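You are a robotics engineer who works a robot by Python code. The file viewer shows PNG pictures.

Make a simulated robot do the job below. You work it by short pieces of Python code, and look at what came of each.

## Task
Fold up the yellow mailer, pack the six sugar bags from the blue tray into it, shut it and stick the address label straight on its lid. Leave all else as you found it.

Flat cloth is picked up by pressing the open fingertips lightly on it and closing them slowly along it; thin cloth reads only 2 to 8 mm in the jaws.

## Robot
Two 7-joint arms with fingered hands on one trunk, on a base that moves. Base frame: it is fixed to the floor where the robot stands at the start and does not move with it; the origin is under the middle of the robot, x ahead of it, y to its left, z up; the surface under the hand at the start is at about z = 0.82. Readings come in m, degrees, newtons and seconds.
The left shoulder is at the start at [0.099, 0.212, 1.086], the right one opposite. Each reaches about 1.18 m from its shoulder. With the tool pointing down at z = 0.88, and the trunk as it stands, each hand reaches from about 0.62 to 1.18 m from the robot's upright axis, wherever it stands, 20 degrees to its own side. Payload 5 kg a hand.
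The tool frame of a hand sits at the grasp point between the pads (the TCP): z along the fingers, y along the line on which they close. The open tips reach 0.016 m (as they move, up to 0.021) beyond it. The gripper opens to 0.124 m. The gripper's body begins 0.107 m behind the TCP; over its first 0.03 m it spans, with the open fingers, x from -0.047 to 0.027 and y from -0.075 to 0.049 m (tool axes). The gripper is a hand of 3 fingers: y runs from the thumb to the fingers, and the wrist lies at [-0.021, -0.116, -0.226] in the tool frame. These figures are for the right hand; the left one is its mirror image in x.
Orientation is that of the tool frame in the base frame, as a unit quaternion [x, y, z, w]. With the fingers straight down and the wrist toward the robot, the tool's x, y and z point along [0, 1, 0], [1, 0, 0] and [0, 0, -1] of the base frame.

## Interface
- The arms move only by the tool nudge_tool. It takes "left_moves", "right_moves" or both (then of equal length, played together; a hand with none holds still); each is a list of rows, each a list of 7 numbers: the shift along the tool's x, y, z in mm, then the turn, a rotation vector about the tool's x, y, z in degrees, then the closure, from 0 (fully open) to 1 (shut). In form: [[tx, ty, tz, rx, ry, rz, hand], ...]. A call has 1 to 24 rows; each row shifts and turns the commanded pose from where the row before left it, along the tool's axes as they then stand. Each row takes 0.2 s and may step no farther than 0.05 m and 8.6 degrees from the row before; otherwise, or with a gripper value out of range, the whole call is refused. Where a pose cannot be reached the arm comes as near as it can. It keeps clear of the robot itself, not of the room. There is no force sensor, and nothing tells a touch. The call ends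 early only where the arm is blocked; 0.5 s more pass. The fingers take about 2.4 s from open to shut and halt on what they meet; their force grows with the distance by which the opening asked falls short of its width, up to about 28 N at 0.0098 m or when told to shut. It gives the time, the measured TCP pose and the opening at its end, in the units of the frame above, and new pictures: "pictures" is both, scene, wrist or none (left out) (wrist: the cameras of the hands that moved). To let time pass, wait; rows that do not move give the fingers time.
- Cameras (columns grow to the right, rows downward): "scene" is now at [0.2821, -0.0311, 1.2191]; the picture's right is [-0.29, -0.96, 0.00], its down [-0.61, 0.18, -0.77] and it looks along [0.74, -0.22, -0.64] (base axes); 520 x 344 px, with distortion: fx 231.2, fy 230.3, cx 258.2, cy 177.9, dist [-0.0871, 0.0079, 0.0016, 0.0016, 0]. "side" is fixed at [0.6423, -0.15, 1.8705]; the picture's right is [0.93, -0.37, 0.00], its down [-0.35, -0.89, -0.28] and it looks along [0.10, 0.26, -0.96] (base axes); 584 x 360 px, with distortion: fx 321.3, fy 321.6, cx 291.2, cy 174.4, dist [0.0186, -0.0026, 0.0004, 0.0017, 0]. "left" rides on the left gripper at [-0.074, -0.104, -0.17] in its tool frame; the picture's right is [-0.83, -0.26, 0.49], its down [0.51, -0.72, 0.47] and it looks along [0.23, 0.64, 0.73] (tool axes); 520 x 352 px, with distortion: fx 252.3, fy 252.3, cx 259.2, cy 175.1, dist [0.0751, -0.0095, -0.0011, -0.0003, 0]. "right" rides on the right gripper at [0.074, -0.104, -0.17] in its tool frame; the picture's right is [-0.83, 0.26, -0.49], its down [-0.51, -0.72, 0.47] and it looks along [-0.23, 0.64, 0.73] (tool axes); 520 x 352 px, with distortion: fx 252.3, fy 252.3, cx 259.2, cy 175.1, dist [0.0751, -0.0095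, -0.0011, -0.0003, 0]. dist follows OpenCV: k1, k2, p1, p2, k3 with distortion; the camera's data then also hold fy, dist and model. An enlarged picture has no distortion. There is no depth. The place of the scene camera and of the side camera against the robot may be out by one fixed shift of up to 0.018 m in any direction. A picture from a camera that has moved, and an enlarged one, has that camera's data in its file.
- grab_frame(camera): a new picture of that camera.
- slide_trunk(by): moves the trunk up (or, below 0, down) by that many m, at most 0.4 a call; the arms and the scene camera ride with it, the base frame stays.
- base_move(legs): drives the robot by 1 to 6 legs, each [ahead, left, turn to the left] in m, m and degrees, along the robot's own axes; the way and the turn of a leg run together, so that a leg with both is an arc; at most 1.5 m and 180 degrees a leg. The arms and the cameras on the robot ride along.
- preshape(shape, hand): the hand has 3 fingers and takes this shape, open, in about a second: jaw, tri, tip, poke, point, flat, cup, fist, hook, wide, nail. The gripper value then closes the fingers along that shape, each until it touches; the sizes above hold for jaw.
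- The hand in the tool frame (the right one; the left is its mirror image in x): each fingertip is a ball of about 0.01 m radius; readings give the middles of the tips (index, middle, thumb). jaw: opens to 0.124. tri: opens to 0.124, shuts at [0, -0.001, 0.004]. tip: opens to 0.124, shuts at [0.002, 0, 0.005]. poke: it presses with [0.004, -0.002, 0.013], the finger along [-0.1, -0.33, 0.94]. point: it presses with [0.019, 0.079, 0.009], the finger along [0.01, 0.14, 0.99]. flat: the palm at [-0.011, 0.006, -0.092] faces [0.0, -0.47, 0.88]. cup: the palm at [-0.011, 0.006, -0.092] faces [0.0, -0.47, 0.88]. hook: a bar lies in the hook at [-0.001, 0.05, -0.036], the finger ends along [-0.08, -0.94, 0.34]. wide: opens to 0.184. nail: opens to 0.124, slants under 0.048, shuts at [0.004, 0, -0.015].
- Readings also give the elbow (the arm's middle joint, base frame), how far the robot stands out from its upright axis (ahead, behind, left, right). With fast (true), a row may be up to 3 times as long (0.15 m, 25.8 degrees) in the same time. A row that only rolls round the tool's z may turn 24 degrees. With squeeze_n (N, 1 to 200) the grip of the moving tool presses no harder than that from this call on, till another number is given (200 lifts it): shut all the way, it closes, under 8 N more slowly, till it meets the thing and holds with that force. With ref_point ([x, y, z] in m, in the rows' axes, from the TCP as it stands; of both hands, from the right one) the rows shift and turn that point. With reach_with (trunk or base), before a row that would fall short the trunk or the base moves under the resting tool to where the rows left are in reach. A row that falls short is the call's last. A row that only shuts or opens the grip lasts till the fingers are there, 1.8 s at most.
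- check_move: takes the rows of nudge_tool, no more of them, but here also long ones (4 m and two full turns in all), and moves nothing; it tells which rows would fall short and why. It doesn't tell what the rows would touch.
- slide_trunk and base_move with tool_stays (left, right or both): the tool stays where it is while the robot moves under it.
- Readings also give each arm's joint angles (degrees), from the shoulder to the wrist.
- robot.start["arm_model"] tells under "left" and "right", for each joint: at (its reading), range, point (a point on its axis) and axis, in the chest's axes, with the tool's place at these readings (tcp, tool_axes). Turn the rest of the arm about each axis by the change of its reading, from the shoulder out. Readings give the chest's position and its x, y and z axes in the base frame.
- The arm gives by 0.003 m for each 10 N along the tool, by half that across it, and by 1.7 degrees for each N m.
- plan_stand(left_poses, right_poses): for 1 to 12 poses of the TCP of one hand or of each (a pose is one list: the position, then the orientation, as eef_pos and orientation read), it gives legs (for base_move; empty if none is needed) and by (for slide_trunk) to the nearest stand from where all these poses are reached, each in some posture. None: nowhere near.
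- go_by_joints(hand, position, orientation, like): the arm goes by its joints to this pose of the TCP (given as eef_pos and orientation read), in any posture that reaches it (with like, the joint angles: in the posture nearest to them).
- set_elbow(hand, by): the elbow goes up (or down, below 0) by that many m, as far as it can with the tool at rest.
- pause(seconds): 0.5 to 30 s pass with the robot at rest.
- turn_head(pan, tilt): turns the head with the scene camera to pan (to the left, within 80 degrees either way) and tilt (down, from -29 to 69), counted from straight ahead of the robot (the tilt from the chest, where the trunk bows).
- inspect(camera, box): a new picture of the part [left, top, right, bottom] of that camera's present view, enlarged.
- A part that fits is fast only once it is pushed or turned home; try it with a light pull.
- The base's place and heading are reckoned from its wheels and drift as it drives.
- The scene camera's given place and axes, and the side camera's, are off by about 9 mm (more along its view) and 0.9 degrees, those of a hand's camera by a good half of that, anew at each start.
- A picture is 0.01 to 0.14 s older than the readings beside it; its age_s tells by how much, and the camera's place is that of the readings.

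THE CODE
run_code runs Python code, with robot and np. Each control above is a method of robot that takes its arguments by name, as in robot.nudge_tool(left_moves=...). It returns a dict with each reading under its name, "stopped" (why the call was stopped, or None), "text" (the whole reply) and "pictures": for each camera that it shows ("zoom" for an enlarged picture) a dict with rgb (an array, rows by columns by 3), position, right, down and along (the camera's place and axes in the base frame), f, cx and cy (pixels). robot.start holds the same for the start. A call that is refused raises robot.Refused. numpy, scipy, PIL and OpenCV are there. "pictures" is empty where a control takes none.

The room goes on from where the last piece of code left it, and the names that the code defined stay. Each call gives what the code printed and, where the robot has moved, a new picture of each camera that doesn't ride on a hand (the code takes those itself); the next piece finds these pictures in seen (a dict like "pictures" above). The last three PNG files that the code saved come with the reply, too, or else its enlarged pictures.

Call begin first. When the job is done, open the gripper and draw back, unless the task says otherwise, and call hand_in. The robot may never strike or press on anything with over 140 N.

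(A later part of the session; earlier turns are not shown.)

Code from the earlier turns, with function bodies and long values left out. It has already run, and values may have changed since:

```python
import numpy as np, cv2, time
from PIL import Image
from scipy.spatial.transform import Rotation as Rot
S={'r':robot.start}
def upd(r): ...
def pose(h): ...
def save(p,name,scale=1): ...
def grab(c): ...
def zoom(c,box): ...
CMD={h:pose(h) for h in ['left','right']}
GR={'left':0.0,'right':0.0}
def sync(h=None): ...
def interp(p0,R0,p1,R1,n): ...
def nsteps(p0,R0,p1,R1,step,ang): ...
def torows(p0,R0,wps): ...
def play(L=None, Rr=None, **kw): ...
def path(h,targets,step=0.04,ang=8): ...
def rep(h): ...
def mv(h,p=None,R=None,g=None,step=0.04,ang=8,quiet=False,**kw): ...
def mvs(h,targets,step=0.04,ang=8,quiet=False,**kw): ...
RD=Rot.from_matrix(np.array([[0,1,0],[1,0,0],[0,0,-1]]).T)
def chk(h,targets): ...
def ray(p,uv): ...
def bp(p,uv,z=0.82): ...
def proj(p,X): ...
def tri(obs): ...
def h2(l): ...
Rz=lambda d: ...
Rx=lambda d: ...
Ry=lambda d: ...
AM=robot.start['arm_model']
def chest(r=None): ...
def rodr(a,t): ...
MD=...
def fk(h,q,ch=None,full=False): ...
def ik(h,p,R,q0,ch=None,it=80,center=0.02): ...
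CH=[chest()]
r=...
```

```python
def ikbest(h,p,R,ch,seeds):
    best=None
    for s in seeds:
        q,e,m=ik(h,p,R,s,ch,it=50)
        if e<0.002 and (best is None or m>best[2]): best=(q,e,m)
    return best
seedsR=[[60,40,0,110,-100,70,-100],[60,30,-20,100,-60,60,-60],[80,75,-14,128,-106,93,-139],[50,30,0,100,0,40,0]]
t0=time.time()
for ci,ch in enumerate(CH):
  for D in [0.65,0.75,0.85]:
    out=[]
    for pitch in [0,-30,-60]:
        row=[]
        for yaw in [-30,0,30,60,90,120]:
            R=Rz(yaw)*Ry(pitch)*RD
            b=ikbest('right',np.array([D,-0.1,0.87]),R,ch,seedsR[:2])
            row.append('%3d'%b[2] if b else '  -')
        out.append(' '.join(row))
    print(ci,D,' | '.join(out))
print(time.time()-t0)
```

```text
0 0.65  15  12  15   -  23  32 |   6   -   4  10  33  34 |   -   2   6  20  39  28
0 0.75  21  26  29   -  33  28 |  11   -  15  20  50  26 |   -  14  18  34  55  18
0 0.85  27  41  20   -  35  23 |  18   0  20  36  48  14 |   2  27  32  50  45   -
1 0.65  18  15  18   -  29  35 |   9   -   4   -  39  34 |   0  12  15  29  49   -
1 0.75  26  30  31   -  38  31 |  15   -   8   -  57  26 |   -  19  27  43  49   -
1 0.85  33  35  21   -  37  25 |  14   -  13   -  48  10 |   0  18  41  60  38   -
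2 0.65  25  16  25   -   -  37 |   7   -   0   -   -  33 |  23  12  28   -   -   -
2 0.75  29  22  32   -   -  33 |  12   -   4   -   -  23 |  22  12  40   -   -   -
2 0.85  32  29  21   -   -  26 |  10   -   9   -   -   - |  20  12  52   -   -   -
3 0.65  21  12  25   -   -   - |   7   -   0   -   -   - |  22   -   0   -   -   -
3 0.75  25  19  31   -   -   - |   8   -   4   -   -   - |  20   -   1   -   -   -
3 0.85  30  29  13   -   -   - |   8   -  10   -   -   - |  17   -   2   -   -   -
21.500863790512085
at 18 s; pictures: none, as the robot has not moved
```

```python
r=upd(robot.slide_trunk(by=-0.18))
r=upd(robot.base_move(legs=[[0,0,-14.3],[-0.14,0.157,0]]))
print(r['text']); sync()
```

```text
clock: 23.9
left_eef_pos: [0.5982, 0.4214, 1.2512]
left_orientation: [0.789, 0.615, 0.001, 0.002]
left_width: 0.1236
left_shape: jaw
left_fingertips: [[-0.0085, 0.0701, 0.0038], [0.0165, 0.0716, 0.0047], [-0.0003, -0.0721, 0.0024]]
left_joint angles: [99.1, 60.1, -17.9, 115.4, 72.3, -114.8, 34.2]
left_elbow: [0.369, 0.7053, 1.1219]
right_eef_pos: [0.3916, -0.3435, 1.1191]
right_orientation: [0.789, 0.615, 0.0, 0.0]
right_width: 0.1235
right_shape: jaw
right_fingertips: [[0.0097, 0.0704, 0.0036], [-0.0159, 0.0724, 0.0057], [-0.0006, -0.0718, 0.0018]]
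right_joint angles: [81.4, 75.3, -21.8, 126.0, -106.2, 92.0, -139.8]
right_elbow: [-0.0641, -0.5184, 1.1244]
trunk travel left (down, up): [-0.378, 0.186]
robot x, y, heading: [-0.0976, 0.1838, -14.2]
stands out: [0.713, 0.278, 0.718, 0.762]
chest position: [-0.0367, 0.1677, 1.1944]
chest axes: [[0.8305, -0.2107, -0.5157], [0.2455, 0.9694, -0.0007], [0.5001, -0.1261, 0.8568]]
head pan, tilt: [-0.1, 45.1]
at 24 s; pictures: scene, side
```

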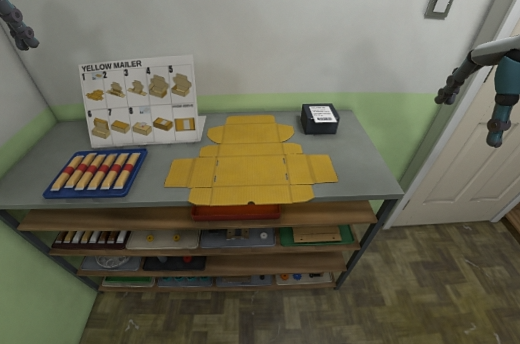

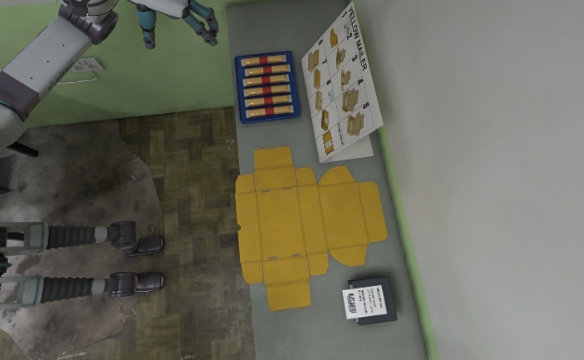

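```python
TO=np.array([0.662,-0.0046,0.82]); RT=Rz(-14.28)
def TW(p): return TO+RT.apply(np.array(p,float)/1000)
def WT(p): return RT.inv().apply(np.array(p,float)-TO)*1000
def ori(yaw=0,pitch=0,roll=0):
    # table-frame orientation: pitch>0 tips the fingers forward (away from the wrist), roll about the hand's forward axis
    return Rz(yaw)*Ry(-pitch)*Rx(roll)*RD
def RW(R): return RT*R
fam={'right':{'A':[60,40,0,110,-100,70,-100],'B':[60,40,0,110,80,-70,60]},'left':{'A':[60,40,0,110,100,70,100],'B':[60,40,0,110,-80,-70,-60]}}
print(MD['left']['ax'],MD['right']['ax'])
ch=chest()
for h,sg in (('right',1),('left',-1)):
  for name,seed in [('A',[60,40,0,110,-100,70,-100]),('B',[60,40,0,110,80,-70,60]),('C',[60,40,0,110,-80,-70,-60]),('D',[60,40,0,110,100,70,100])]:
    for pitch in [0,35,70]:
        row=[]
        for yaw in [-30,0,45,90,130]:
            q,e,m=ik(h,TW([0,-100*sg,50]),RW(ori(yaw*sg,pitch)),seed,ch,it=60)
            row.append(('%3d'%m if e<0.002 else '  -')+str(np.round(q[4:]).astype(int)))
        print(h,name,pitch,' '.join(row))
```

```text
[[ 0.     -1.      0.    ]
 [-0.2443  0.      0.9697]
 [-0.8881 -0.4015 -0.2237]
 [ 0.4594 -0.7888 -0.4084]
 [ 0.1962  0.5385 -0.8194]
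 [-0.1724 -0.8037 -0.5695]
 [-0.9571 -0.0001  0.2898]] [[ 0.     -1.      0.    ]
 [-0.1787  0.     -0.9839]
 [ 0.2473 -0.9679 -0.0449]
 [-0.8787 -0.2435  0.4105]
 [ 0.1674  0.6481  0.7429]
 [-0.1877  0.7607 -0.6214]
 [ 0.9572 -0.0001 -0.2893]]
right A 0  29[-127   86  -73]  32[-132   71 -105]   6[-103   47 -166]   -[ -89   82 -172]   -[ -88  105 -172]
right A 35  14[-149   99  -43]   -[-164   76  -71]  22[-142   12 -145]   -[ -88   92 -172]   -[ -81  115 -172]
right A 70   -[-154  115  -24]   -[-164    5 -172]  10[-147  -21 -162]   -[ -86  105 -172]   -[ -60  115 -172]
right B 0  19[ 44 -95  98]  32[ 40 -82  63]  43[ 64 -69   5]  36[ 94 -78 -50]  21[112 -94 -90]
right B 35  28[-44 -86  49]  24[-11 -68  49]  35[ 61 -43 -16]  35[107 -80 -68]   2[ 127 -112  -99]
right B 70  34[-83 -71  77]  23[-69 -13  65]  31[103 -42 -79]  24[120 -90 -81]   -[ 126 -115  -92]
right C 0   7[ -25 -107   31]  14[   9 -101   24]  29[ 51 -86  -6]  28[ 85 -87 -50]   -[-164  -72 -128]
right C 35  24[-47 -83  46]  24[-13 -64  28]  35[ 57 -60 -29]   6[-158  -54 -121]   0[-164 -103 -127]
right C 70  32[-84 -69  77]  19[-62  -9  56]  10[-147  -21 -162]  17[-146  -78 -131]   -[-154 -113 -109]
right D 0   -[130  92 172]   -[158  97 166]   -[164 110 116]   -[87 79 41]  28[-58  87  87]
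right D 35   -[117  52 172]   -[164  57 170]  35[ 0 -9 80]  53[-44  61 100]   9[-28 105  72]
right D 70   -[ 90  58 172]   -[164   4 172]  43[ 2 18 44]  41[-16  74  78]   -[-19 112  81]
left A 0  29[-128   85  -74]  32[-132   71 -106]   4[-102   47 -167]   -[ -89   83 -172]   -[ -88  106 -172]
left A 35  13[-150   99  -44]   -[-164   75  -76]  23[-141   11 -145]   -[ -88   93 -172]   -[ -81  115 -172]
left A 70   -[-156  115  -25]   -[-164    5 -172]   -[ -89   61 -172]   -[ -86  106 -172]   -[ -58  113 -169]
left B 0  19[ 43 -95  97]  32[ 40 -82  62]  43[ 64 -69   4]  36[ 95 -78 -51]  20[112 -94 -90]
left B 35  28[-44 -86  49]  24[-10 -67  48]  35[ 63 -44 -17]  34[107 -81 -68]   1[ 127 -113 -100]
left B 70  34[-82 -70  77]  22[-64 -11  60]  32[103 -43 -79]  23[120 -91 -81]   -[ 126 -115  -91]
left C 0   7[ -25 -107   30]  14[  10 -101   23]  28[ 51 -86  -7]  27[ 86 -87 -51]   -[-164  -72 -128]
left C 35  25[-46 -82  46]  24[-11 -63  27]  35[ 58 -61 -30]   5[-158  -55 -121]   -[-164 -115  -59]
left C 70  33[-84 -68  77]  19[-57  -8  51]  10[-147  -22 -161]  17[-147  -79 -130]   -[-155 -113 -109]
left D 0   -[130  92 172]   -[158  97 165]   -[164 111 115]   -[86 79 41]  27[-57  87  86]
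left D 35   -[118  51 172]   -[164  57 169]  35[-2 -8 82]  52[-44  62 100]   8[-28 106  72]
left D 70   -[ 90  57 172]   -[164   4 172]  43[ 2 19 44]  40[-16  75  78]   -[-20 112  81]
at 24 s; pictures: none, as the robot has not moved
```

```python
def goj(h,p,R,like=None):
    if like is None:
        like,e,m=ik(h,TW(p),RW(R),[60,40,0,110,80,-70,20],it=100); print('like',np.round(like),e,m)
    r=upd(robot.go_by_joints(hand=h,position=[float(x) for x in TW(p)],orientation=[float(x) for x in RW(R).as_quat()],like=[float(x) for x in like]))
    sync(h); return r
def rep(h):
    p,R=pose(h); pc,Rc=CMD[h]
    print(h,'T',np.round(WT(p),1),'err',np.round(RT.inv().apply(p-pc)*1000,1),'ang',np.round(np.degrees(RT.inv().apply((R*Rc.inv()).as_rotvec())),1),'w',S['r'][h+'_width'],'q',np.round(S['r'][h+'_joint angles']).astype(int),'t',S['r']['clock'])
def tips(h):
    p,R=pose(h); return WT(p+R.apply(np.array(S['r'][h+'_fingertips'])))
def go(h,p=None,R=None,g=None,**kw):
    return mv(h,None if p is None else TW(p),None if R is None else RW(R),g,**kw)
def gos(h,ts,**kw):
    return mvs(h,[(None if t[0] is None else TW(t[0]), None if len(t)<2 or t[1] is None else RW(t[1]), None if len(t)<3 else t[2]) for t in ts],**kw)
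goj('right',[-120,-300,280],ori(45,0)); rep('right')
```

```text
like [105.  69. -52. 114.  95. -76.  -1.] 4.81662087916864e-16 30.245086445502764
right T [-119.1 -299.9  279.1] err [0. 0. 0.] ang [0. 0. 0.] w 0.1236 q [102  68 -48 114  94 -78  -1] t 30.7
at 31 s; pictures: scene, side
```

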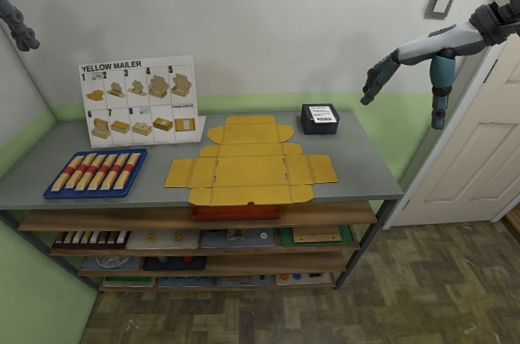

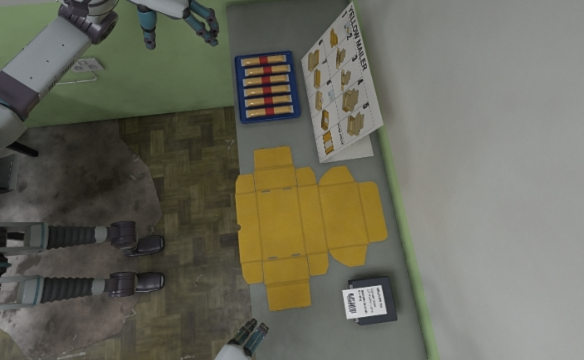

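```python
pc=WT(grab('scene')['position']); print(pc)
tgt=np.array([-130,0,260.]); 
v=tgt+np.array([0,0,50])-pc; el=np.degrees(np.arctan2(-v[2],v[0])); print(el)
Rv=Ry(el)*ori(90,0)
print(Rv.as_matrix())
print(chk('right',[(TW(tgt),RW(Rv))]))
go('right',tgt,Rv)
r=upd(robot.turn_head(pan=0,tilt=el))
```

```text
[-529.1712   -5.186   494.7   ]
24.830392289102285
[[-0.9076  0.     -0.4199]
 [ 0.      1.      0.    ]
 [ 0.4199 -0.     -0.9076]]
every row is in reach
right fingertips at the last pose, as now bent (base frame): [[0.543, 0.099, 1.082], [0.565, 0.094, 1.07], [0.517, -0.042, 1.079]]
right T [-130.     0.1  261.6] err [-0.   0.1  1.6] ang [-0.1 -0.2  0.1] w 0.1236 q [106  29 -56  90 114 -93 -17] t 32.9
at 34 s; pictures: scene, side
```

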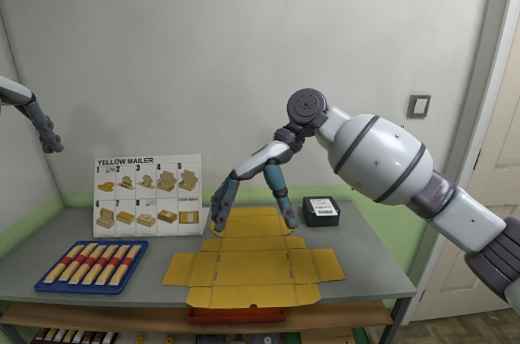

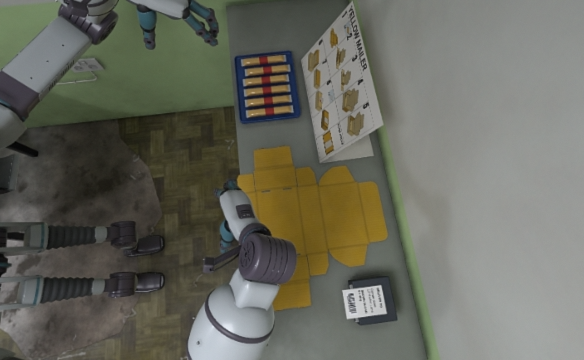

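```python
from PIL import ImageDraw
def shape(h,s):
    r=upd(robot.preshape(shape=s,hand=h)); GR[h]=0.0; return r
def grip(h,g,**kw):
    W=[(CMD[h][0],CMD[h][1],g)]
    return play(L=W,**kw) if h=='left' else play(Rr=W,**kw)
def profile(h,label):
    p=zoom('scene',[185,105,335,250]); im=Image.fromarray(p['rgb']); d=ImageDraw.Draw(im)
    P,R=pose(h)
    for y in range(-100,101,20):
        for z in range(-160,21,20):
            u,v=proj(p,P+R.apply([0,y/1000,z/1000]))[0]; c=(255,0,0) if (y==0 or z==0) else (0,0,255)
            d.ellipse([u-1,v-1,u+1,v+1],fill=c)
    for t in S['r'][h+'_fingertips']:
        u,v=proj(p,P+R.apply(t))[0]; d.ellipse([u-2,v-2,u+2,v+2],fill=(0,255,0))
    d.text((70,5),label,fill=(0,0,0)); print(label,S['r'][h+'_fingertips'],S['r'][h+'_width'])
    return im.crop((60,0,460,im.height))
def sheet(ims,name,nc=3):
    w,hh=max(i.width for i in ims),max(i.height for i in ims); nr=(len(ims)+nc-1)//nc
    o=Image.new('RGB',(w*nc,hh*nr))
    for i,im in enumerate(ims): o.paste(im,((i%nc)*w,(i//nc)*hh))
    o.save(name)
ims=[]
ims.append(profile('right','jaw open'))
grip('right',0.6); ims.append(profile('right','jaw .6'))
grip('right',1); ims.append(profile('right','jaw shut'))
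shape('right','nail'); grip('right',0.7); ims.append(profile('right','nail .7'))
grip('right',1); ims.append(profile('right','nail shut'))
shape('right','tip'); grip('right',1); ims.append(profile('right','tip shut'))
sheet(ims,'a.png'); ims=[]
for s in ['poke','point','flat','hook','fist','wide']:
    shape('right',s); ims.append(profile('right',s))
sheet(ims,'b.png')
```

```text
jaw open [[0.0097, 0.0704, 0.0036], [-0.0159, 0.0724, 0.0057], [-0.0006, -0.0718, 0.0018]] 0.1236
jaw .6 [[0.0088, 0.0333, 0.0053], [-0.0148, 0.035, 0.0048], [0.0004, -0.0346, 0.0031]] 0.0497
jaw shut [[0.0072, 0.0059, 0.0051], [-0.0156, 0.0052, 0.0046], [0.0006, -0.0089, 0.004]] 0.0002
nail .7 [[0.0047, 0.0289, -0.0149], [-0.0132, -0.003, -0.057], [0.0029, -0.0297, -0.0163]] 0.0374
nail shut [[0.0065, 0.0073, -0.0142], [-0.0132, -0.003, -0.057], [0.0036, -0.0087, -0.0154]] 0.0
tip shut [[0.0034, 0.0064, 0.005], [-0.0133, -0.0041, -0.061], [-0.0015, -0.0073, 0.0036]] 0.0001
poke [[0.0035, 0.0087, 0.006], [-0.0125, -0.004, -0.0502], [0.0176, 0.0002, -0.0432]] 0.0001
point [[0.0185, 0.0766, 0.0027], [-0.0136, -0.01, -0.0632], [0.025, 0.0399, -0.0333]] 0.0001
flat [[0.0156, 0.115, -0.0253], [-0.0151, 0.1211, -0.0148], [0.0525, 0.068, -0.0582]] 0.0001
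hook [[0.012, 0.0433, -0.0185], [-0.015, 0.0514, -0.0092], [0.062, 0.0614, -0.053]] 0.0401
fist [[0.0086, -0.0072, -0.065], [-0.0132, -0.0092, -0.066], [0.0268, 0.0238, -0.022]] 0.0
wide [[0.0086, 0.0974, -0.0157], [-0.015, 0.0968, -0.0161], [0.0031, -0.0981, -0.0143]] 0.1524
at 58 s; pictures: scene, side, a.png, b.png
```

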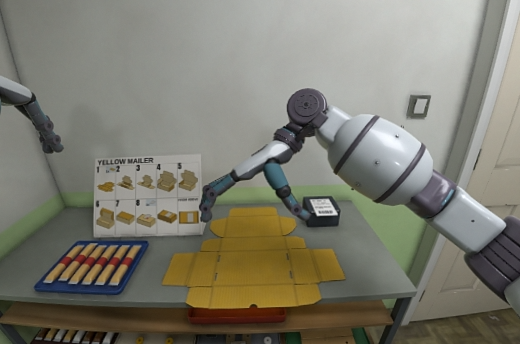

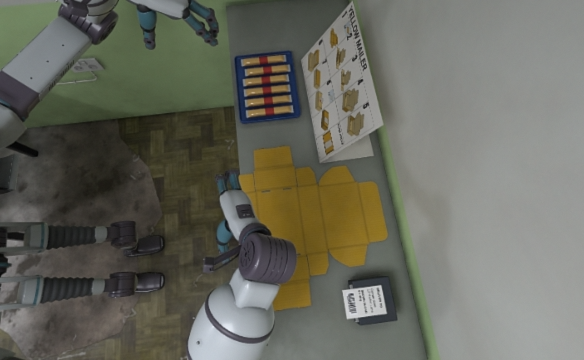

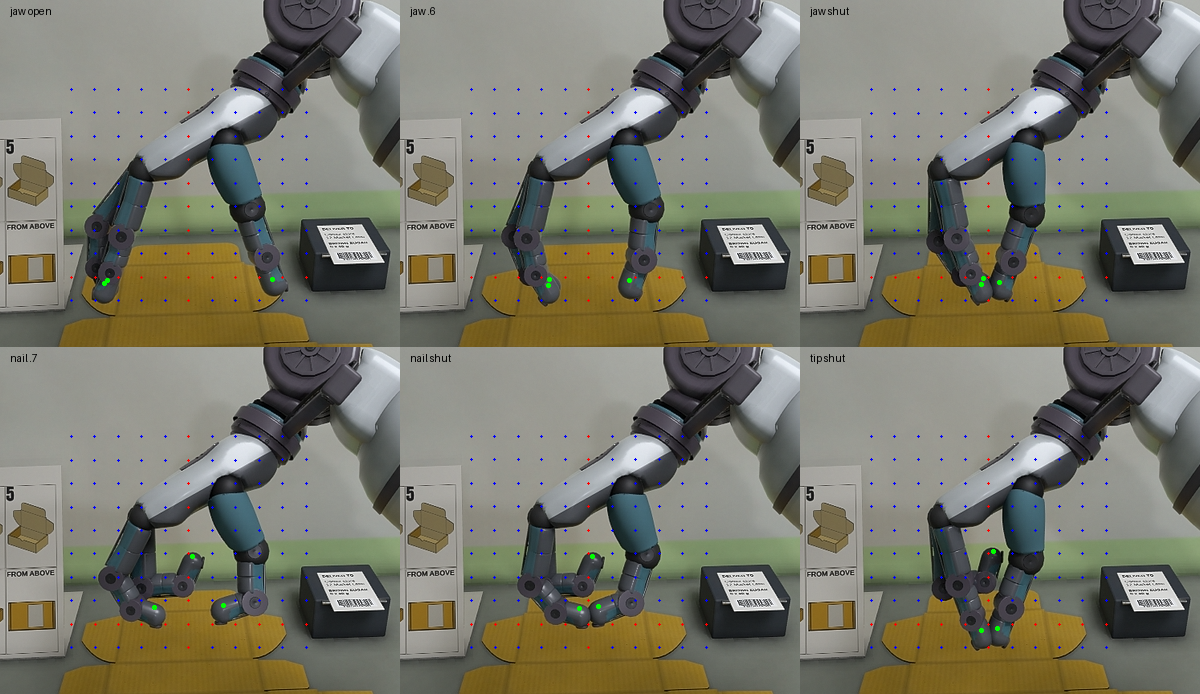

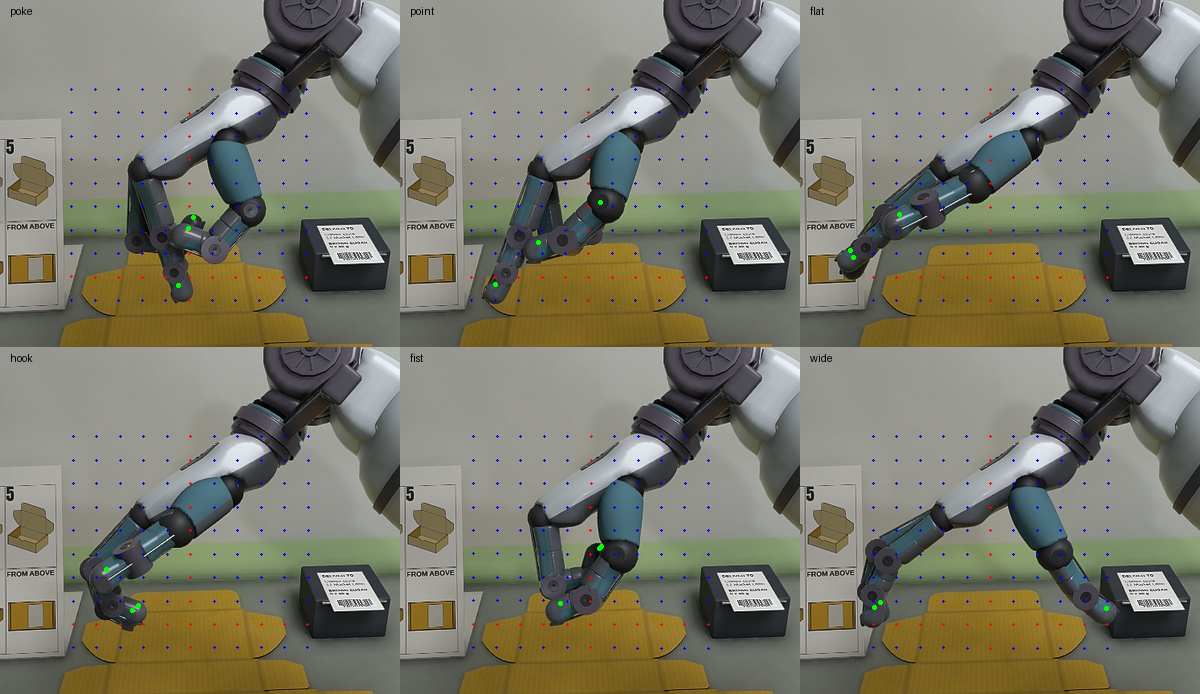

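```python
shape('right','fist')
SL={'L1':[-36.2,108.5,2],'L2':[36.2,108.5,2],'R1':[-36.2,-108.5,2],'R2':[36.2,-108.5,2]}
def ymask(rgb):
    a=rgb.astype(float); a=cv2.GaussianBlur(a,(0,0),1.0)
    return ((a[...,0]-a[...,2])/(a.sum(2)+20)>0.17)
def findslot(cam,full,Xw):
    uv=proj(full,Xw)[0]; H,Wd=full['rgb'].shape[:2]
    if (Xw-full['position'])@full['along']<0.05 or not(25<uv[0]<Wd-25 and 22<uv[1]<H-22): return None
    b=[max(0,uv[0]-45),max(0,uv[1]-32),min(Wd,uv[0]+45),min(H,uv[1]+32)]
    z=zoom(cam,b); m=ymask(z['rgb']); n,lab,st,ce=cv2.connectedComponentsWithStats((~m).astype(np.uint8))
    u0=proj(z,Xw)[0]; c=proj(z,[Xw+RT.apply([a,bb,0]) for a,bb in [(-.014,-.002),(.014,-.002),(.014,.002),(-.014,.002)]]); A0=cv2.contourArea(c.astype(np.float32))
    best=None
    for i in range(1,n):
        x,y,w,h,a=st[i]
        if x==0 or y==0 or x+w==m.shape[1] or y+h==m.shape[0]: continue
        if not 0.35*A0<a<2.2*A0: continue
        dd=np.linalg.norm(WT(bp(z,[ce[i]],Xw[2]))-WT(Xw))
        if dd<25 and (best is None or dd<best[0]): best=(dd,ce[i],a/A0)
    return None if best is None else (z,best[1],best[2])
OBS=[]
def observe(cam):
    full=grab(cam); out=[]
    for k,X in SL.items():
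        f=findslot(cam,full,TW(X))
        if f:
            z={a:b for a,b in f[0].items() if a!='rgb'}; OBS.append((cam,k,z,f[1])); out.append((k,np.round(WT(bp(z,[f[1]],0.822))[:2],1).tolist(),round(f[2],2)))
    print(cam,out); return full
ims=[]
for p,R in [([-80,-60,170],ori(30,0)),([-40,-120,150],ori(70,-10)),([0,-60,200],ori(100,-15)),([-60,-100,120],ori(0,-20)),([-20,0,130],ori(30,-30)),([-30,-160,110],ori(45,0))]:
    t=chk('right',[(TW(p),RW(R))])
    if not t.startswith('every'): print(t[:200]); continue
    go('right',p,R); ims.append(Image.fromarray(observe('right')['rgb']))
sheet(ims,'a.png',2)
```

```text
right T [-81.5 -59.6 171.9] err [-1.5  0.4  1.9] ang [ 0.1 -0.  -0.3] w 0.0 q [105  44 -66 118  62 -78  40] t 62.3
right [('L1', [-30.7, 121.1], np.float64(0.89)), ('L2', [42.3, 122.0], np.float64(0.88)), ('R1', [-28.4, -95.9], np.float64(1.03))]
right T [ -41.9 -118.5  151.1] err [-1.9  1.5  1.1] ang [0.4 0.  0.2] w 0.0 q [106  42 -66  98  89 -79 -17] t 64.1
right [('L1', [-30.6, 119.6], np.float64(0.77)), ('L2', [42.1, 120.2], np.float64(0.74)), ('R1', [-28.3, -98.2], np.float64(1.03))]
right T [  1.3 -58.2 200. ] err [1.3 1.8 0. ] ang [ 0.2 -0.2 -0.2] w 0.0 q [113  28 -67  81  97 -92 -46] t 65.3
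right [('L1', [-29.9, 120.5], np.float64(0.86)), ('R1', [-27.9, -97.0], np.float64(1.05)), ('R2', [44.9, -96.3], np.float64(1.01))]
right T [-59.6 -98.4 121.3] err [0.4 1.6 1.3] ang [ 0.1 -0.5 -0.2] w 0.0 q [110  40 -74 105  68 -92  62] t 68.5
right [('L1', [-32.2, 119.2], np.float64(0.98)), ('L2', [40.8, 120.2], np.float64(0.98)), ('R2', [43.0, -96.5], np.float64(1.04))]
right T [-19.5   1.2 132.5] err [0.5 1.2 2.5] ang [ 0.2 -0.1 -0.5] w 0.0 q [113  23 -76  84  78 -94  29] t 70.5
right [('L1', [-30.4, 120.2], np.float64(1.06)), ('L2', [42.5, 120.9], np.float64(1.05)), ('R1', [-28.3, -96.4], np.float64(0.96))]
right T [ -28.3 -159.   112.3] err [1.7 1.  2.3] ang [ 0.  -0.4 -0.3] w 0.0 q [100  52 -67 107  75 -63   7] t 71.9
right [('L1', [-32.6, 120.1], np.float64(0.69)), ('L2', [39.9, 120.8], np.float64(0.66)), ('R1', [-30.3, -97.1], np.float64(0.99))]
at 72 s; pictures: scene, side, a.png
```

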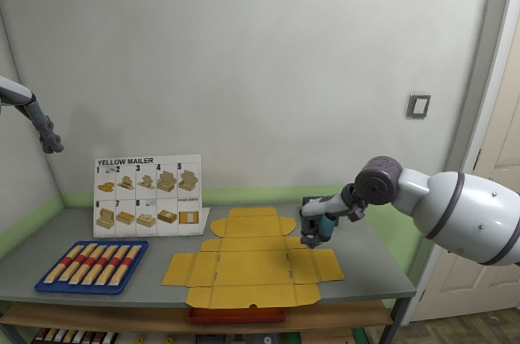

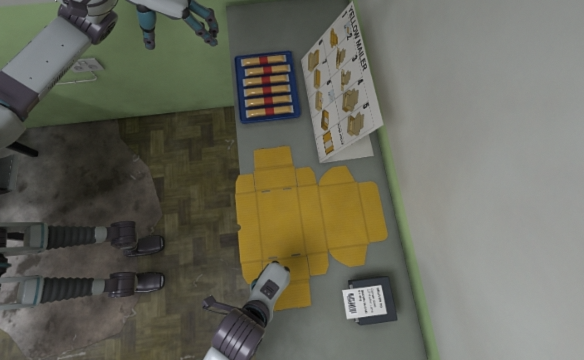

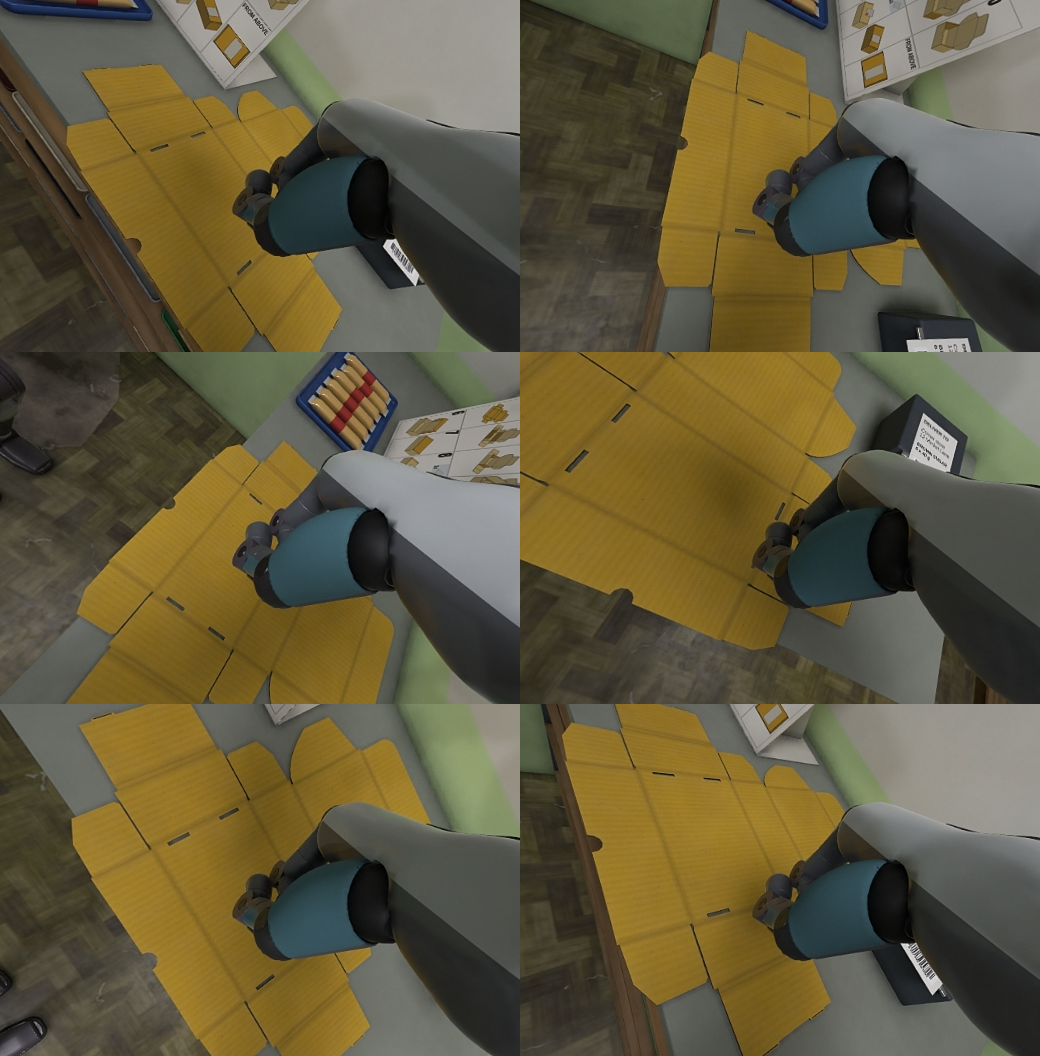

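```python
go('right',[-120,-330,220],ori(45,0))
shape('left','fist')
ims=[]
go('left',[-120,300,260],ori(-30,0))
for p,R in [([-80,60,170],ori(-30,0)),([-40,120,170],ori(-60,-10)),([-40,40,200],ori(-90,-15)),([-60,100,120],ori(0,-20)),([-20,0,130],ori(-30,-30)),([-50,160,110],ori(-45,0))]:
    t=chk('left',[(TW(p),RW(R))])
    if not t.startswith('every'): print(t[:200]); continue
    go('left',p,R); upd(robot.pause(seconds=0.5)); rep('left'); ims.append(Image.fromarray(observe('left')['rgb']))
go('left',[-150,330,220],ori(-45,0))
r=upd(robot.turn_head(pan=0,tilt=40))
observe('scene'); observe('side')
sheet(ims,'a.png',2)
```

```text
right T [-120.1 -329.7  222.8] err [-0.1  0.3  2.8] ang [-0.  -0.   0.1] w 0.0 q [102  74 -58 114  95 -68  -6] t 74.3
left T [-118.6  298.2  258.6] err [ 1.4 -1.8 -1.4] ang [-0.   0.3  0.2] w 0.0 q [ 84  60 -26 118  78 -88  14] t 78.2
left T [-79.6  60.4 166.6] err [ 0.4  0.4 -3.4] ang [0.  0.2 0.2] w 0.0 q [ 88  36 -45 118  54 -91  30] t 80.3
left T [-79.2  60.  166.5] err [ 0.8  0.  -3.5] ang [-0.1  0.1 -0.1] w 0.0 q [ 88  36 -45 118  54 -91  30] t 80.8
left [('L1', [-36.3, 125.1], np.float64(1.13)), ('R1', [-35.7, -102.4], np.float64(1.1)), ('R2', [40.7, -102.3], np.float64(1.04))]
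left T [-39.8 119.3 166.2] err [ 0.2 -0.7 -3.8] ang [ 0.  -0.1 -0. ] w 0.0 q [ 94  36 -45 100  75 -93  -9] t 82.0
left T [-39.8 119.  166.4] err [ 0.2 -1.  -3.6] ang [ 0.1 -0.2 -0.2] w 0.0 q [ 94  36 -45 100  75 -93  -9] t 82.5
left [('L1', [-33.9, 126.4], np.float64(1.24)), ('R1', [-33.6, -102.3], np.float64(1.01)), ('R2', [42.9, -102.0], np.float64(0.94))]
left T [-38.3  38.1 197.8] err [ 1.7 -1.9 -2.2] ang [ 0.3  0.3 -0.1] w 0.0 q [ 102   25  -51   90   83 -101  -32] t 83.8
left T [-38.   37.9 198.3] err [ 2.  -2.1 -1.7] ang [ 0.3  0.2 -0.1] w 0.0 q [ 102   25  -51   90   83 -101  -32] t 84.3
left [('L1', [-30.5, 130.7], np.float64(1.26)), ('L2', [46.1, 130.8], np.float64(1.21))]
left T [-58.   99.3 117.6] err [ 2.  -0.7 -2.4] ang [ 0.1  0.2 -0.2] w 0.0 q [  96   36  -56  105   59 -103   55] t 87.4
left T [-58.   99.3 117.7] err [ 2.  -0.7 -2.3] ang [ 0.1  0.2 -0.2] w 0.0 q [  96   36  -56  105   59 -103   55] t 87.9
left [('R1', [-31.1, -109.8], np.float64(1.18)), ('R2', [46.8, -109.8], np.float64(1.13))]
left T [-16.8  -2.3 128.3] err [ 3.2 -2.3 -1.7] ang [-0.   0.1 -0.1] w 0.0 q [ 104   20  -62   84   68 -103   25] t 89.8
left T [-16.8  -2.5 128.3] err [ 3.2 -2.5 -1.7] ang [-0.   0.1 -0.1] w 0.0 q [ 104   20  -62   84   68 -103   25] t 90.3
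left [('L1', [-33.1, 129.1], np.float64(1.11)), ('L2', [44.3, 128.9], np.float64(1.05)), ('R1', [-32.9, -102.0], np.float64(1.27)), ('R2', [44.7, -101.9], np.float64(1.21))]
left T [-49.1 161.6 107.9] err [ 0.9  1.6 -2.1] ang [ 0.1  0.2 -0.3] w 0.0 q [ 86  49 -48 110  71 -73   4] t 92.4
left T [-49.1 161.7 107.8] err [ 0.9  1.7 -2.2] ang [ 0.1  0.2 -0.3] w 0.0 q [ 86  49 -48 110  71 -73   4] t 92.9
left [('L1', [-34.4, 123.0], np.float64(1.22)), ('L2', [22.0, 128.8], np.float64(0.49)), ('R1', [-34.1, -108.2], np.float64(0.93)), ('R2', [43.0, -107.9], np.float64(0.79))]
left T [-150.3  328.3  217.8] err [-0.3 -1.7 -2.2] ang [ 0.   0.2 -0.3] w 0.0 q [ 82  73 -35 117  93 -74  -6] t 94.8
scene [('L1', [-42.6, 122.2], np.float64(0.91)), ('L2', [29.0, 123.9], np.float64(0.86)), ('R1', [-33.4, -92.7], np.float64(0.95)), ('R2', [38.5, -90.9], np.float64(0.89))]
side [('L1', [-36.5, 109.2], np.float64(0.96)), ('L2', [36.3, 109.0], np.float64(0.96)), ('R1', [-36.6, -107.2], np.float64(1.13)), ('R2', [36.2, -107.3], np.float64(1.07))]
at 96 s; pictures: scene, side, a.png
```

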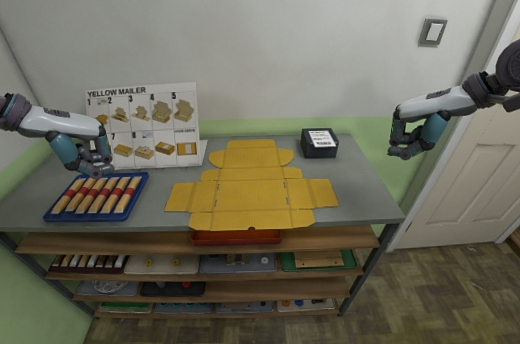

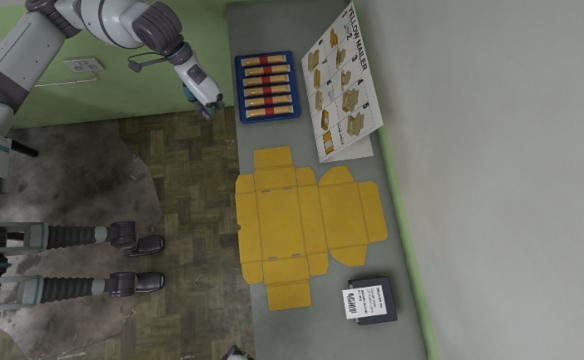

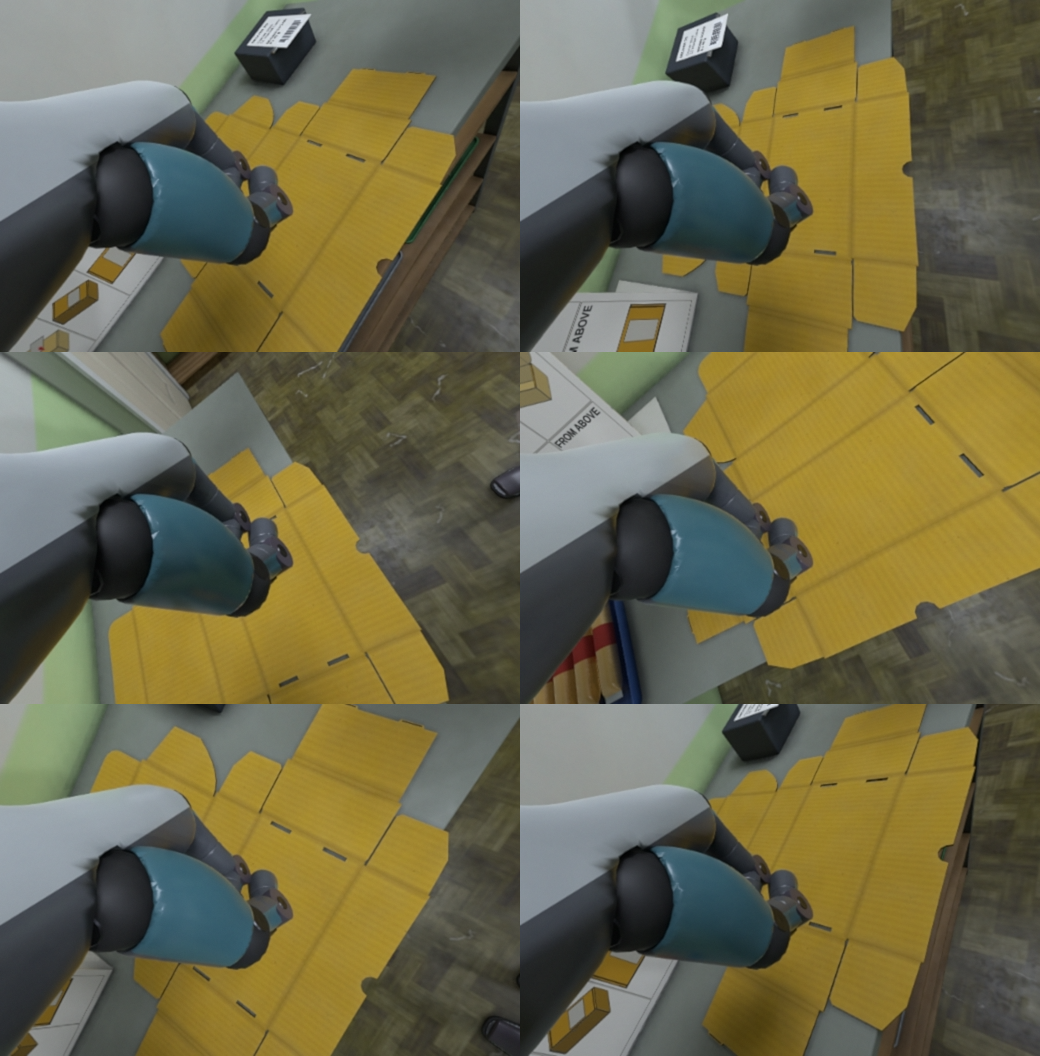

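```python
from scipy.optimize import least_squares
CAL={}
def corr(p,c):
    M=np.array([p['right'],p['down'],p['along']],float).T
    M2=M@Rot.from_rotvec(c[3:]).as_matrix(); q=dict(p)
    q['position']=np.array(p['position'])+M@c[:3]; q['right'],q['down'],q['along']=M2.T
    return q
cams=['left','right','scene','side']
O=[o for o in OBS if not (o[0]=='left' and o[1]=='L2' and WT(bp(o[2],[o[3]],0.822))[0]<30)]
def slotW(x,k):
    s=np.array([x[4]*np.sign(SL[k][0]),x[5]*np.sign(SL[k][1]),0])
    return TW(Rz(x[3]).apply(s)+x[:3])
def res(x,show=False):
    r=[]
    for cam,k,z,uv in O:
        c=x[6+6*cams.index(cam):12+6*cams.index(cam)]; q=corr(z,c); X=slotW(x,k)
        v=ray(q,uv)[0]; v/=np.linalg.norm(v); d=X-q['position']; e=(d-v*(d@v))*1000
        r+=list(e/0.7)
        if show: print(cam,k,np.round(RT.inv().apply(e),1))
    for i,cam in enumerate(cams):
        c=x[6+6*i:12+6*i]; s=0.6 if i<2 else 1.5
        r+=list(c[:3]/(np.array([0.006,0.006,0.012])*s))+list(c[3:]/np.radians(0.7*s))
    return np.array(r)
x0=np.r_[0,0,2,0,36.2,108.5,np.zeros(24)]
sol=least_squares(res,x0,x_scale=np.r_[np.ones(6),np.ones(24)*0.001],loss='soft_l1'); x=sol.x
print(x[:6]); 
for i,cam in enumerate(cams): c=x[6+6*i:12+6*i]; print(cam,c[:3]*1000,np.degrees(c[3:]))
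print(np.sqrt(np.mean(res(x)[:-24]**2))*0.7)
cov=np.linalg.inv(sol.jac.T@sol.jac); print(np.sqrt(np.diag(cov))[:6])
```

```text
[  7.6956  12.2198   1.4616   0.0617  36.5686 108.9139]
left [ 1.2813  0.5598 20.1053] [-0.0415 -0.3006  0.0516]
right [-0.0264 -3.6276 -0.7849] [-0.5204  0.1204  0.3842]
scene [ 0.9546 -1.7204 -1.4442] [0.3312 0.3541 1.6347]
side [ 1.1528 -1.8682 -3.2328] [ 0.5703  0.2714 -0.1559]
0.3671353716316291
[0.4091 0.3832 0.8621 0.1764 0.1848 0.3741]
at 96 s; pictures: none, as the robot has not moved
```

```python
for i,cam in enumerate(cams): CAL[cam]=x[6+6*i:12+6*i].copy()
TO=TW([x[0],x[1],0]); RT=RT*Rz(x[3])
def grab(c): return corr(robot.grab_frame(camera=c)['pictures'][c],CAL[c])
def zoom(c,box): return corr(robot.inspect(camera=c,box=[int(b) for b in box])['pictures']['zoom'],CAL[c])
def bpT(p,uv,z=0,s=1): return WT(bp(p,np.array(uv,float)/s,TO[2]+z/1000))
def projT(p,X): return proj(p,TW(X))
def triT(obs):
    X,e=tri(obs); return np.round(WT(X),1),np.round(e,1)
def Hm(R=None,t=(0,0,0)):
    M=np.eye(4); M[:3,3]=t
    if R is not None: M[:3,:3]=R.as_matrix()
    return M
BOX=dict(x=0,y=0,z=0,yaw=0,F=0,B=0,lid=0,tuck=0,eFL=0,eFR=0,eBL=0,eBR=0,sL=0,sR=0,iL=0,iR=0,dL=0,dR=0)
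def panels(b=None):
    b={**BOX,**(b or {})}; P={}
    M0=Hm(Rz(b['yaw']),(b['x'],b['y'],b['z']+1.5))
    def add(n,M,pts): P[n]=(M,(M@np.array([[a,c,0,1] for a,c in pts]).T).T[:,:3])
    add('base',M0,[(-70.5,-113),(70.5,-113),(70.5,113),(-70.5,113)])
    MF=M0@Hm(Rz(180),(-70.5,0,0))@Hm(Ry(-b['F'])); add('F',MF,[(0,-112),(69,-112),(69,112),(0,112)])
    MB=M0@Hm(None,(70.5,0,0))@Hm(Ry(-b['B'])); add('B',MB,[(0,-111),(70,-111),(70,111),(0,111)])
    ear=[(3,0),(3,62),(5,65),(51,65),(67,42),(67,0)]
    for n,M,sg in (('eFL',MF,-1),('eFR',MF,1),('eBL',MB,1),('eBR',MB,-1)):
        add(n,M@Hm(None,(0,111*sg,0))@Hm(Rx(sg*b[n])),[(a,c*sg) for a,c in ear])
    ML=MB@Hm(None,(70,0,0))@Hm(Ry(-b['lid'])); add('lid',ML,[(0,-103),(134,-103),(134,103),(0,103)])
    add('tuck',ML@Hm(None,(134,0,0))@Hm(Ry(-b['tuck'])),[(0,-101),(48,-101),(60,-95),(65,-82),(65,82),(60,95),(48,101),(0,101)])
    for n,sg in (('dL',1),('dR',-1)):
        add(n,ML@Hm(None,(0,103*sg,0))@Hm(Rx(sg*b[n])),[(a,c*sg) for a,c in [(3,0),(8,20),(28,43),(59,62),(105,62),(127,0)]])
    for n,sg in (('L',1),('R',-1)):
        Ms=M0@Hm(None,(0,113*sg,0))@Hm(Rx(sg*b['s'+n])); add('s'+n,Ms,[(-70,0),(-70,72*sg),(70,72*sg),(70,0)])
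        Mi=Ms@Hm(None,(0,72*sg,0))@Hm(Rx(sg*b['i'+n]/2))@Hm(None,(0,7*sg,0))@Hm(Rx(sg*b['i'+n]/2)); add('i'+n,Mi,[(-64,0),(-63,69*sg),(63,69*sg),(64,0)])
    return P
def overlay(p,b=None,s=2,only=None,col=(255,0,0)):
    im=Image.fromarray(p['rgb']); im=im.resize((int(im.width*s),int(im.height*s)),Image.LANCZOS); d=ImageDraw.Draw(im)
    for n,(M,pts) in panels(b).items():
        if only and n not in only: continue
        uv=(projT(p,pts)+0.5)*s-0.5; d.line([tuple(a) for a in uv]+[tuple(uv[0])],fill=col,width=1)
    return im
def zat(cam,X,half):
    # enlarged picture round a table-frame point, half = half width in mm
    f=grab(cam); uv=projT(f,X)[0]; dist=(TW(X)-f['position'])@f['along']; r=half/1000/dist*f['f']; H,Wd=f['rgb'].shape[:2]; a=H/Wd
    return zoom(cam,[max(0,uv[0]-r),max(0,uv[1]-r*a),min(Wd,uv[0]+r),min(H,uv[1]+r*a)])
overlay(zat('side',[90,0,0],480)).save('a.png'); overlay(zat('scene',[50,0,0],300)).save('b.png')
```

```text
at 96 s; pictures: a.png, b.png
```

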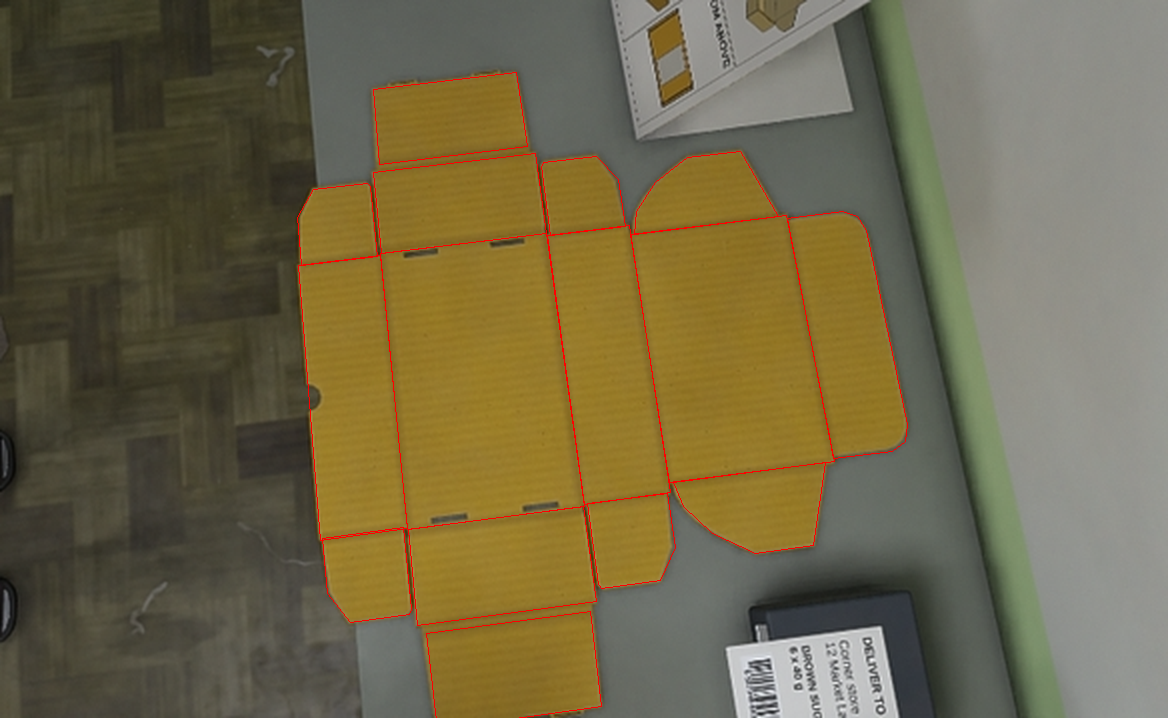

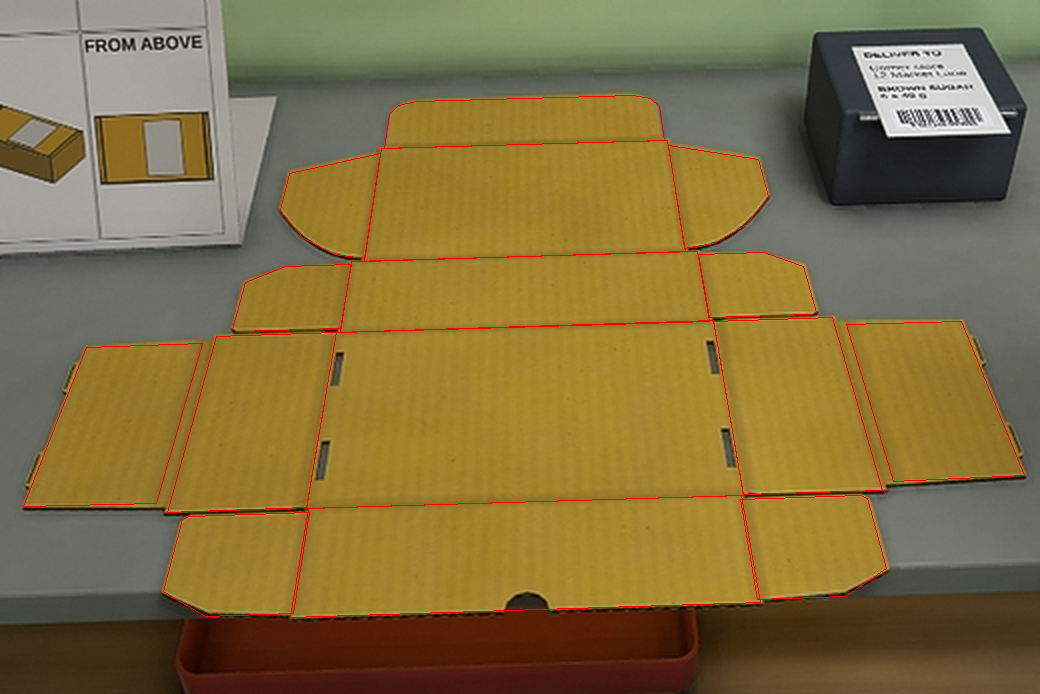

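```python
sc=grab('scene'); sd=grab('side'); START={'scene':sc,'side':sd}
print('board TR',triT([(sc,(197,82)),(sd,(383,127))]),'TL',triT([(sc,(84,85)),(sd,(351,1))]),'BR',triT([(sc,(202,167)),(sd,(319,162))]))
print('label near L',triT([(sc,(315,147)),(sd,(342.5,292))]),'near R',triT([(sc,(336,146)),(sd,(347,320))]),'far R',triT([(sc,(329,130)),(sd,(386,313))]))
shape('left','jaw'); sync()
go('left',[25,30,120],ori(-75,0),0.45)
upd(robot.pause(seconds=0.5)); sync('left')
go('left',[25,30,30],ori(-75,0))
for z in [24,21,19,17,15,13]:
    go('left',[25,30,z]); print(np.round(tips('left'),1).tolist())
```

```text
board TR (array([305.3, 181.1, 264.9]), array([0.4, 0.6])) TL (array([285.8, 585.5, 286.8]), array([1. , 1.1])) BR (array([157.3, 186.5,  -0.4]), array([1., 1.]))
label near L (array([ 154.6, -228.8,   73.4]), array([0.7, 1. ])) near R (array([ 153.7, -302.6,   76.4]), array([0.6, 0.8])) far R (array([ 262.4, -301.4,   82.4]), array([0.6, 0.8]))
left T [ 28.2  29.8 121.7] err [ 3.2 -0.2  1.7] ang [0.1 0.  0.4] w 0.0697 q [ 96  30 -52  84  84 -79 -30] t 99.2
left T [25.5 32.2 28.8] err [ 0.5  2.2 -1.2] ang [ 0.1  0.3 -0.1] w 0.0688 q [ 90  30 -53  83  81 -74 -35] t 101.5
left T [24.9 32.5 23.7] err [-0.1  2.5 -0.3] ang [ 0.1  0.3 -0.1] w 0.0688 q [ 90  30 -53  83  81 -74 -35] t 102.1
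[[28.2, -12.2, 19.1], [51.1, -5.8, 18.7], [13.4, 76.1, 19.6]]
left T [25.8 30.2 21.1] err [0.8 0.2 0.1] ang [ 0.1  0.3 -0.1] w 0.0688 q [ 89  30 -53  83  81 -74 -35] t 102.6
[[29.1, -14.4, 16.5], [52.0, -8.0, 16.1], [14.3, 73.8, 17.0]]
left T [25.2 31.5 19.4] err [0.2 1.5 0.4] ang [ 0.1  0.1 -0.1] w 0.0689 q [ 90  30 -54  83  81 -73 -35] t 103.6
[[28.4, -13.1, 14.8], [51.3, -6.2, 14.2], [13.6, 75.1, 15.3]]
left T [25.2 31.5 19.3] err [0.2 1.5 2.3] ang [-0.   0.1 -0.1] w 0.0689 q [ 90  30 -54  83  81 -73 -35] t 104.0
[[28.5, -13.2, 14.8], [51.3, -6.2, 14.2], [13.6, 75.1, 15.1]]
left T [24.7 31.  18.9] err [-0.3  1.   3.9] ang [-0.2 -0.1 -0.1] w 0.0682 q [ 90  30 -54  83  81 -73 -35] t 104.7
[[27.5, -12.6, 13.7], [50.4, -7.4, 13.8], [13.4, 75.8, 14.2]]
left T [24.3 31.1 18.5] err [-0.7  1.1  5.5] ang [-0.4  0.   0. ] w 0.0675 q [ 90  30 -54  83  81 -73 -35] t 105.4
[[27.2, -12.5, 13.4], [50.2, -8.0, 13.4], [12.8, 74.3, 14.8]]
at 105 s; pictures: scene, side
```

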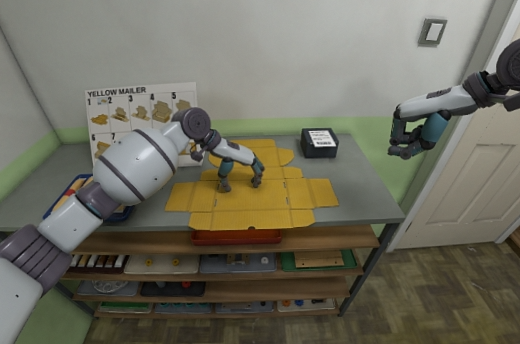

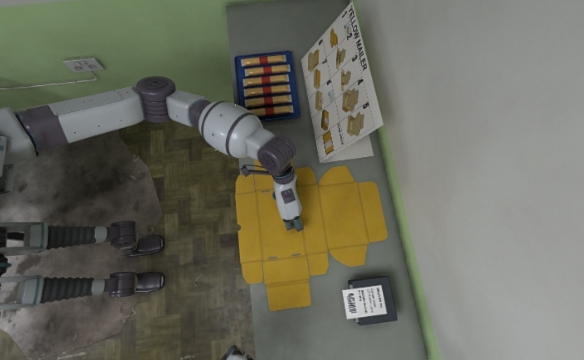

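```python
go('left',[25,30,14.5])
shape('right','flat'); print(S['r']['right_fingertips'])
def tcp(p,R,off): return np.array(p,float)-R.apply(np.array(off,float))
MID=np.array([-15.1,121.1,-14.8])
Rf=ori(10,22)
print(tcp([-135,-45,-14],Rf,MID))
ts=[(tcp([-220,-120,120],Rf,MID),Rf),(tcp([-190,-45,0],Rf,MID),Rf)]
print(chk('right',[(TW(p),RW(R)) for p,R in ts+[(tcp([-135,-45,-14],Rf,MID),Rf),(tcp([-30,-45,50],Rf,MID),Rf)]]))
```

```text
left T [24.3 31.1 18.8] err [-0.7  1.1  4.3] ang [-0.1 -0.   0. ] w 0.0677 q [ 90  30 -54  83  81 -73 -35] t 105.9
[[0.0167, 0.1109, -0.0227], [-0.0156, 0.1212, -0.0143], [0.0534, 0.0674, -0.0574]]
[-242.7383  -48.6642  -73.0872]
right hand would fall short: row 1, 2, 3, 4 (row 1: joint 4 at its end (1 is at the shoulder); short by 0.161 m and 20.0 degrees; another posture of the arm reaches the last pose; with reach_with the robot looks for a place from which the rows are in reach)
right fingertips at the last pose, as now bent (base frame): [[0.624, 0.001, 0.873], [0.634, -0.031, 0.868], [0.574, 0.042, 0.888]]
at 107 s; pictures: scene, side
```

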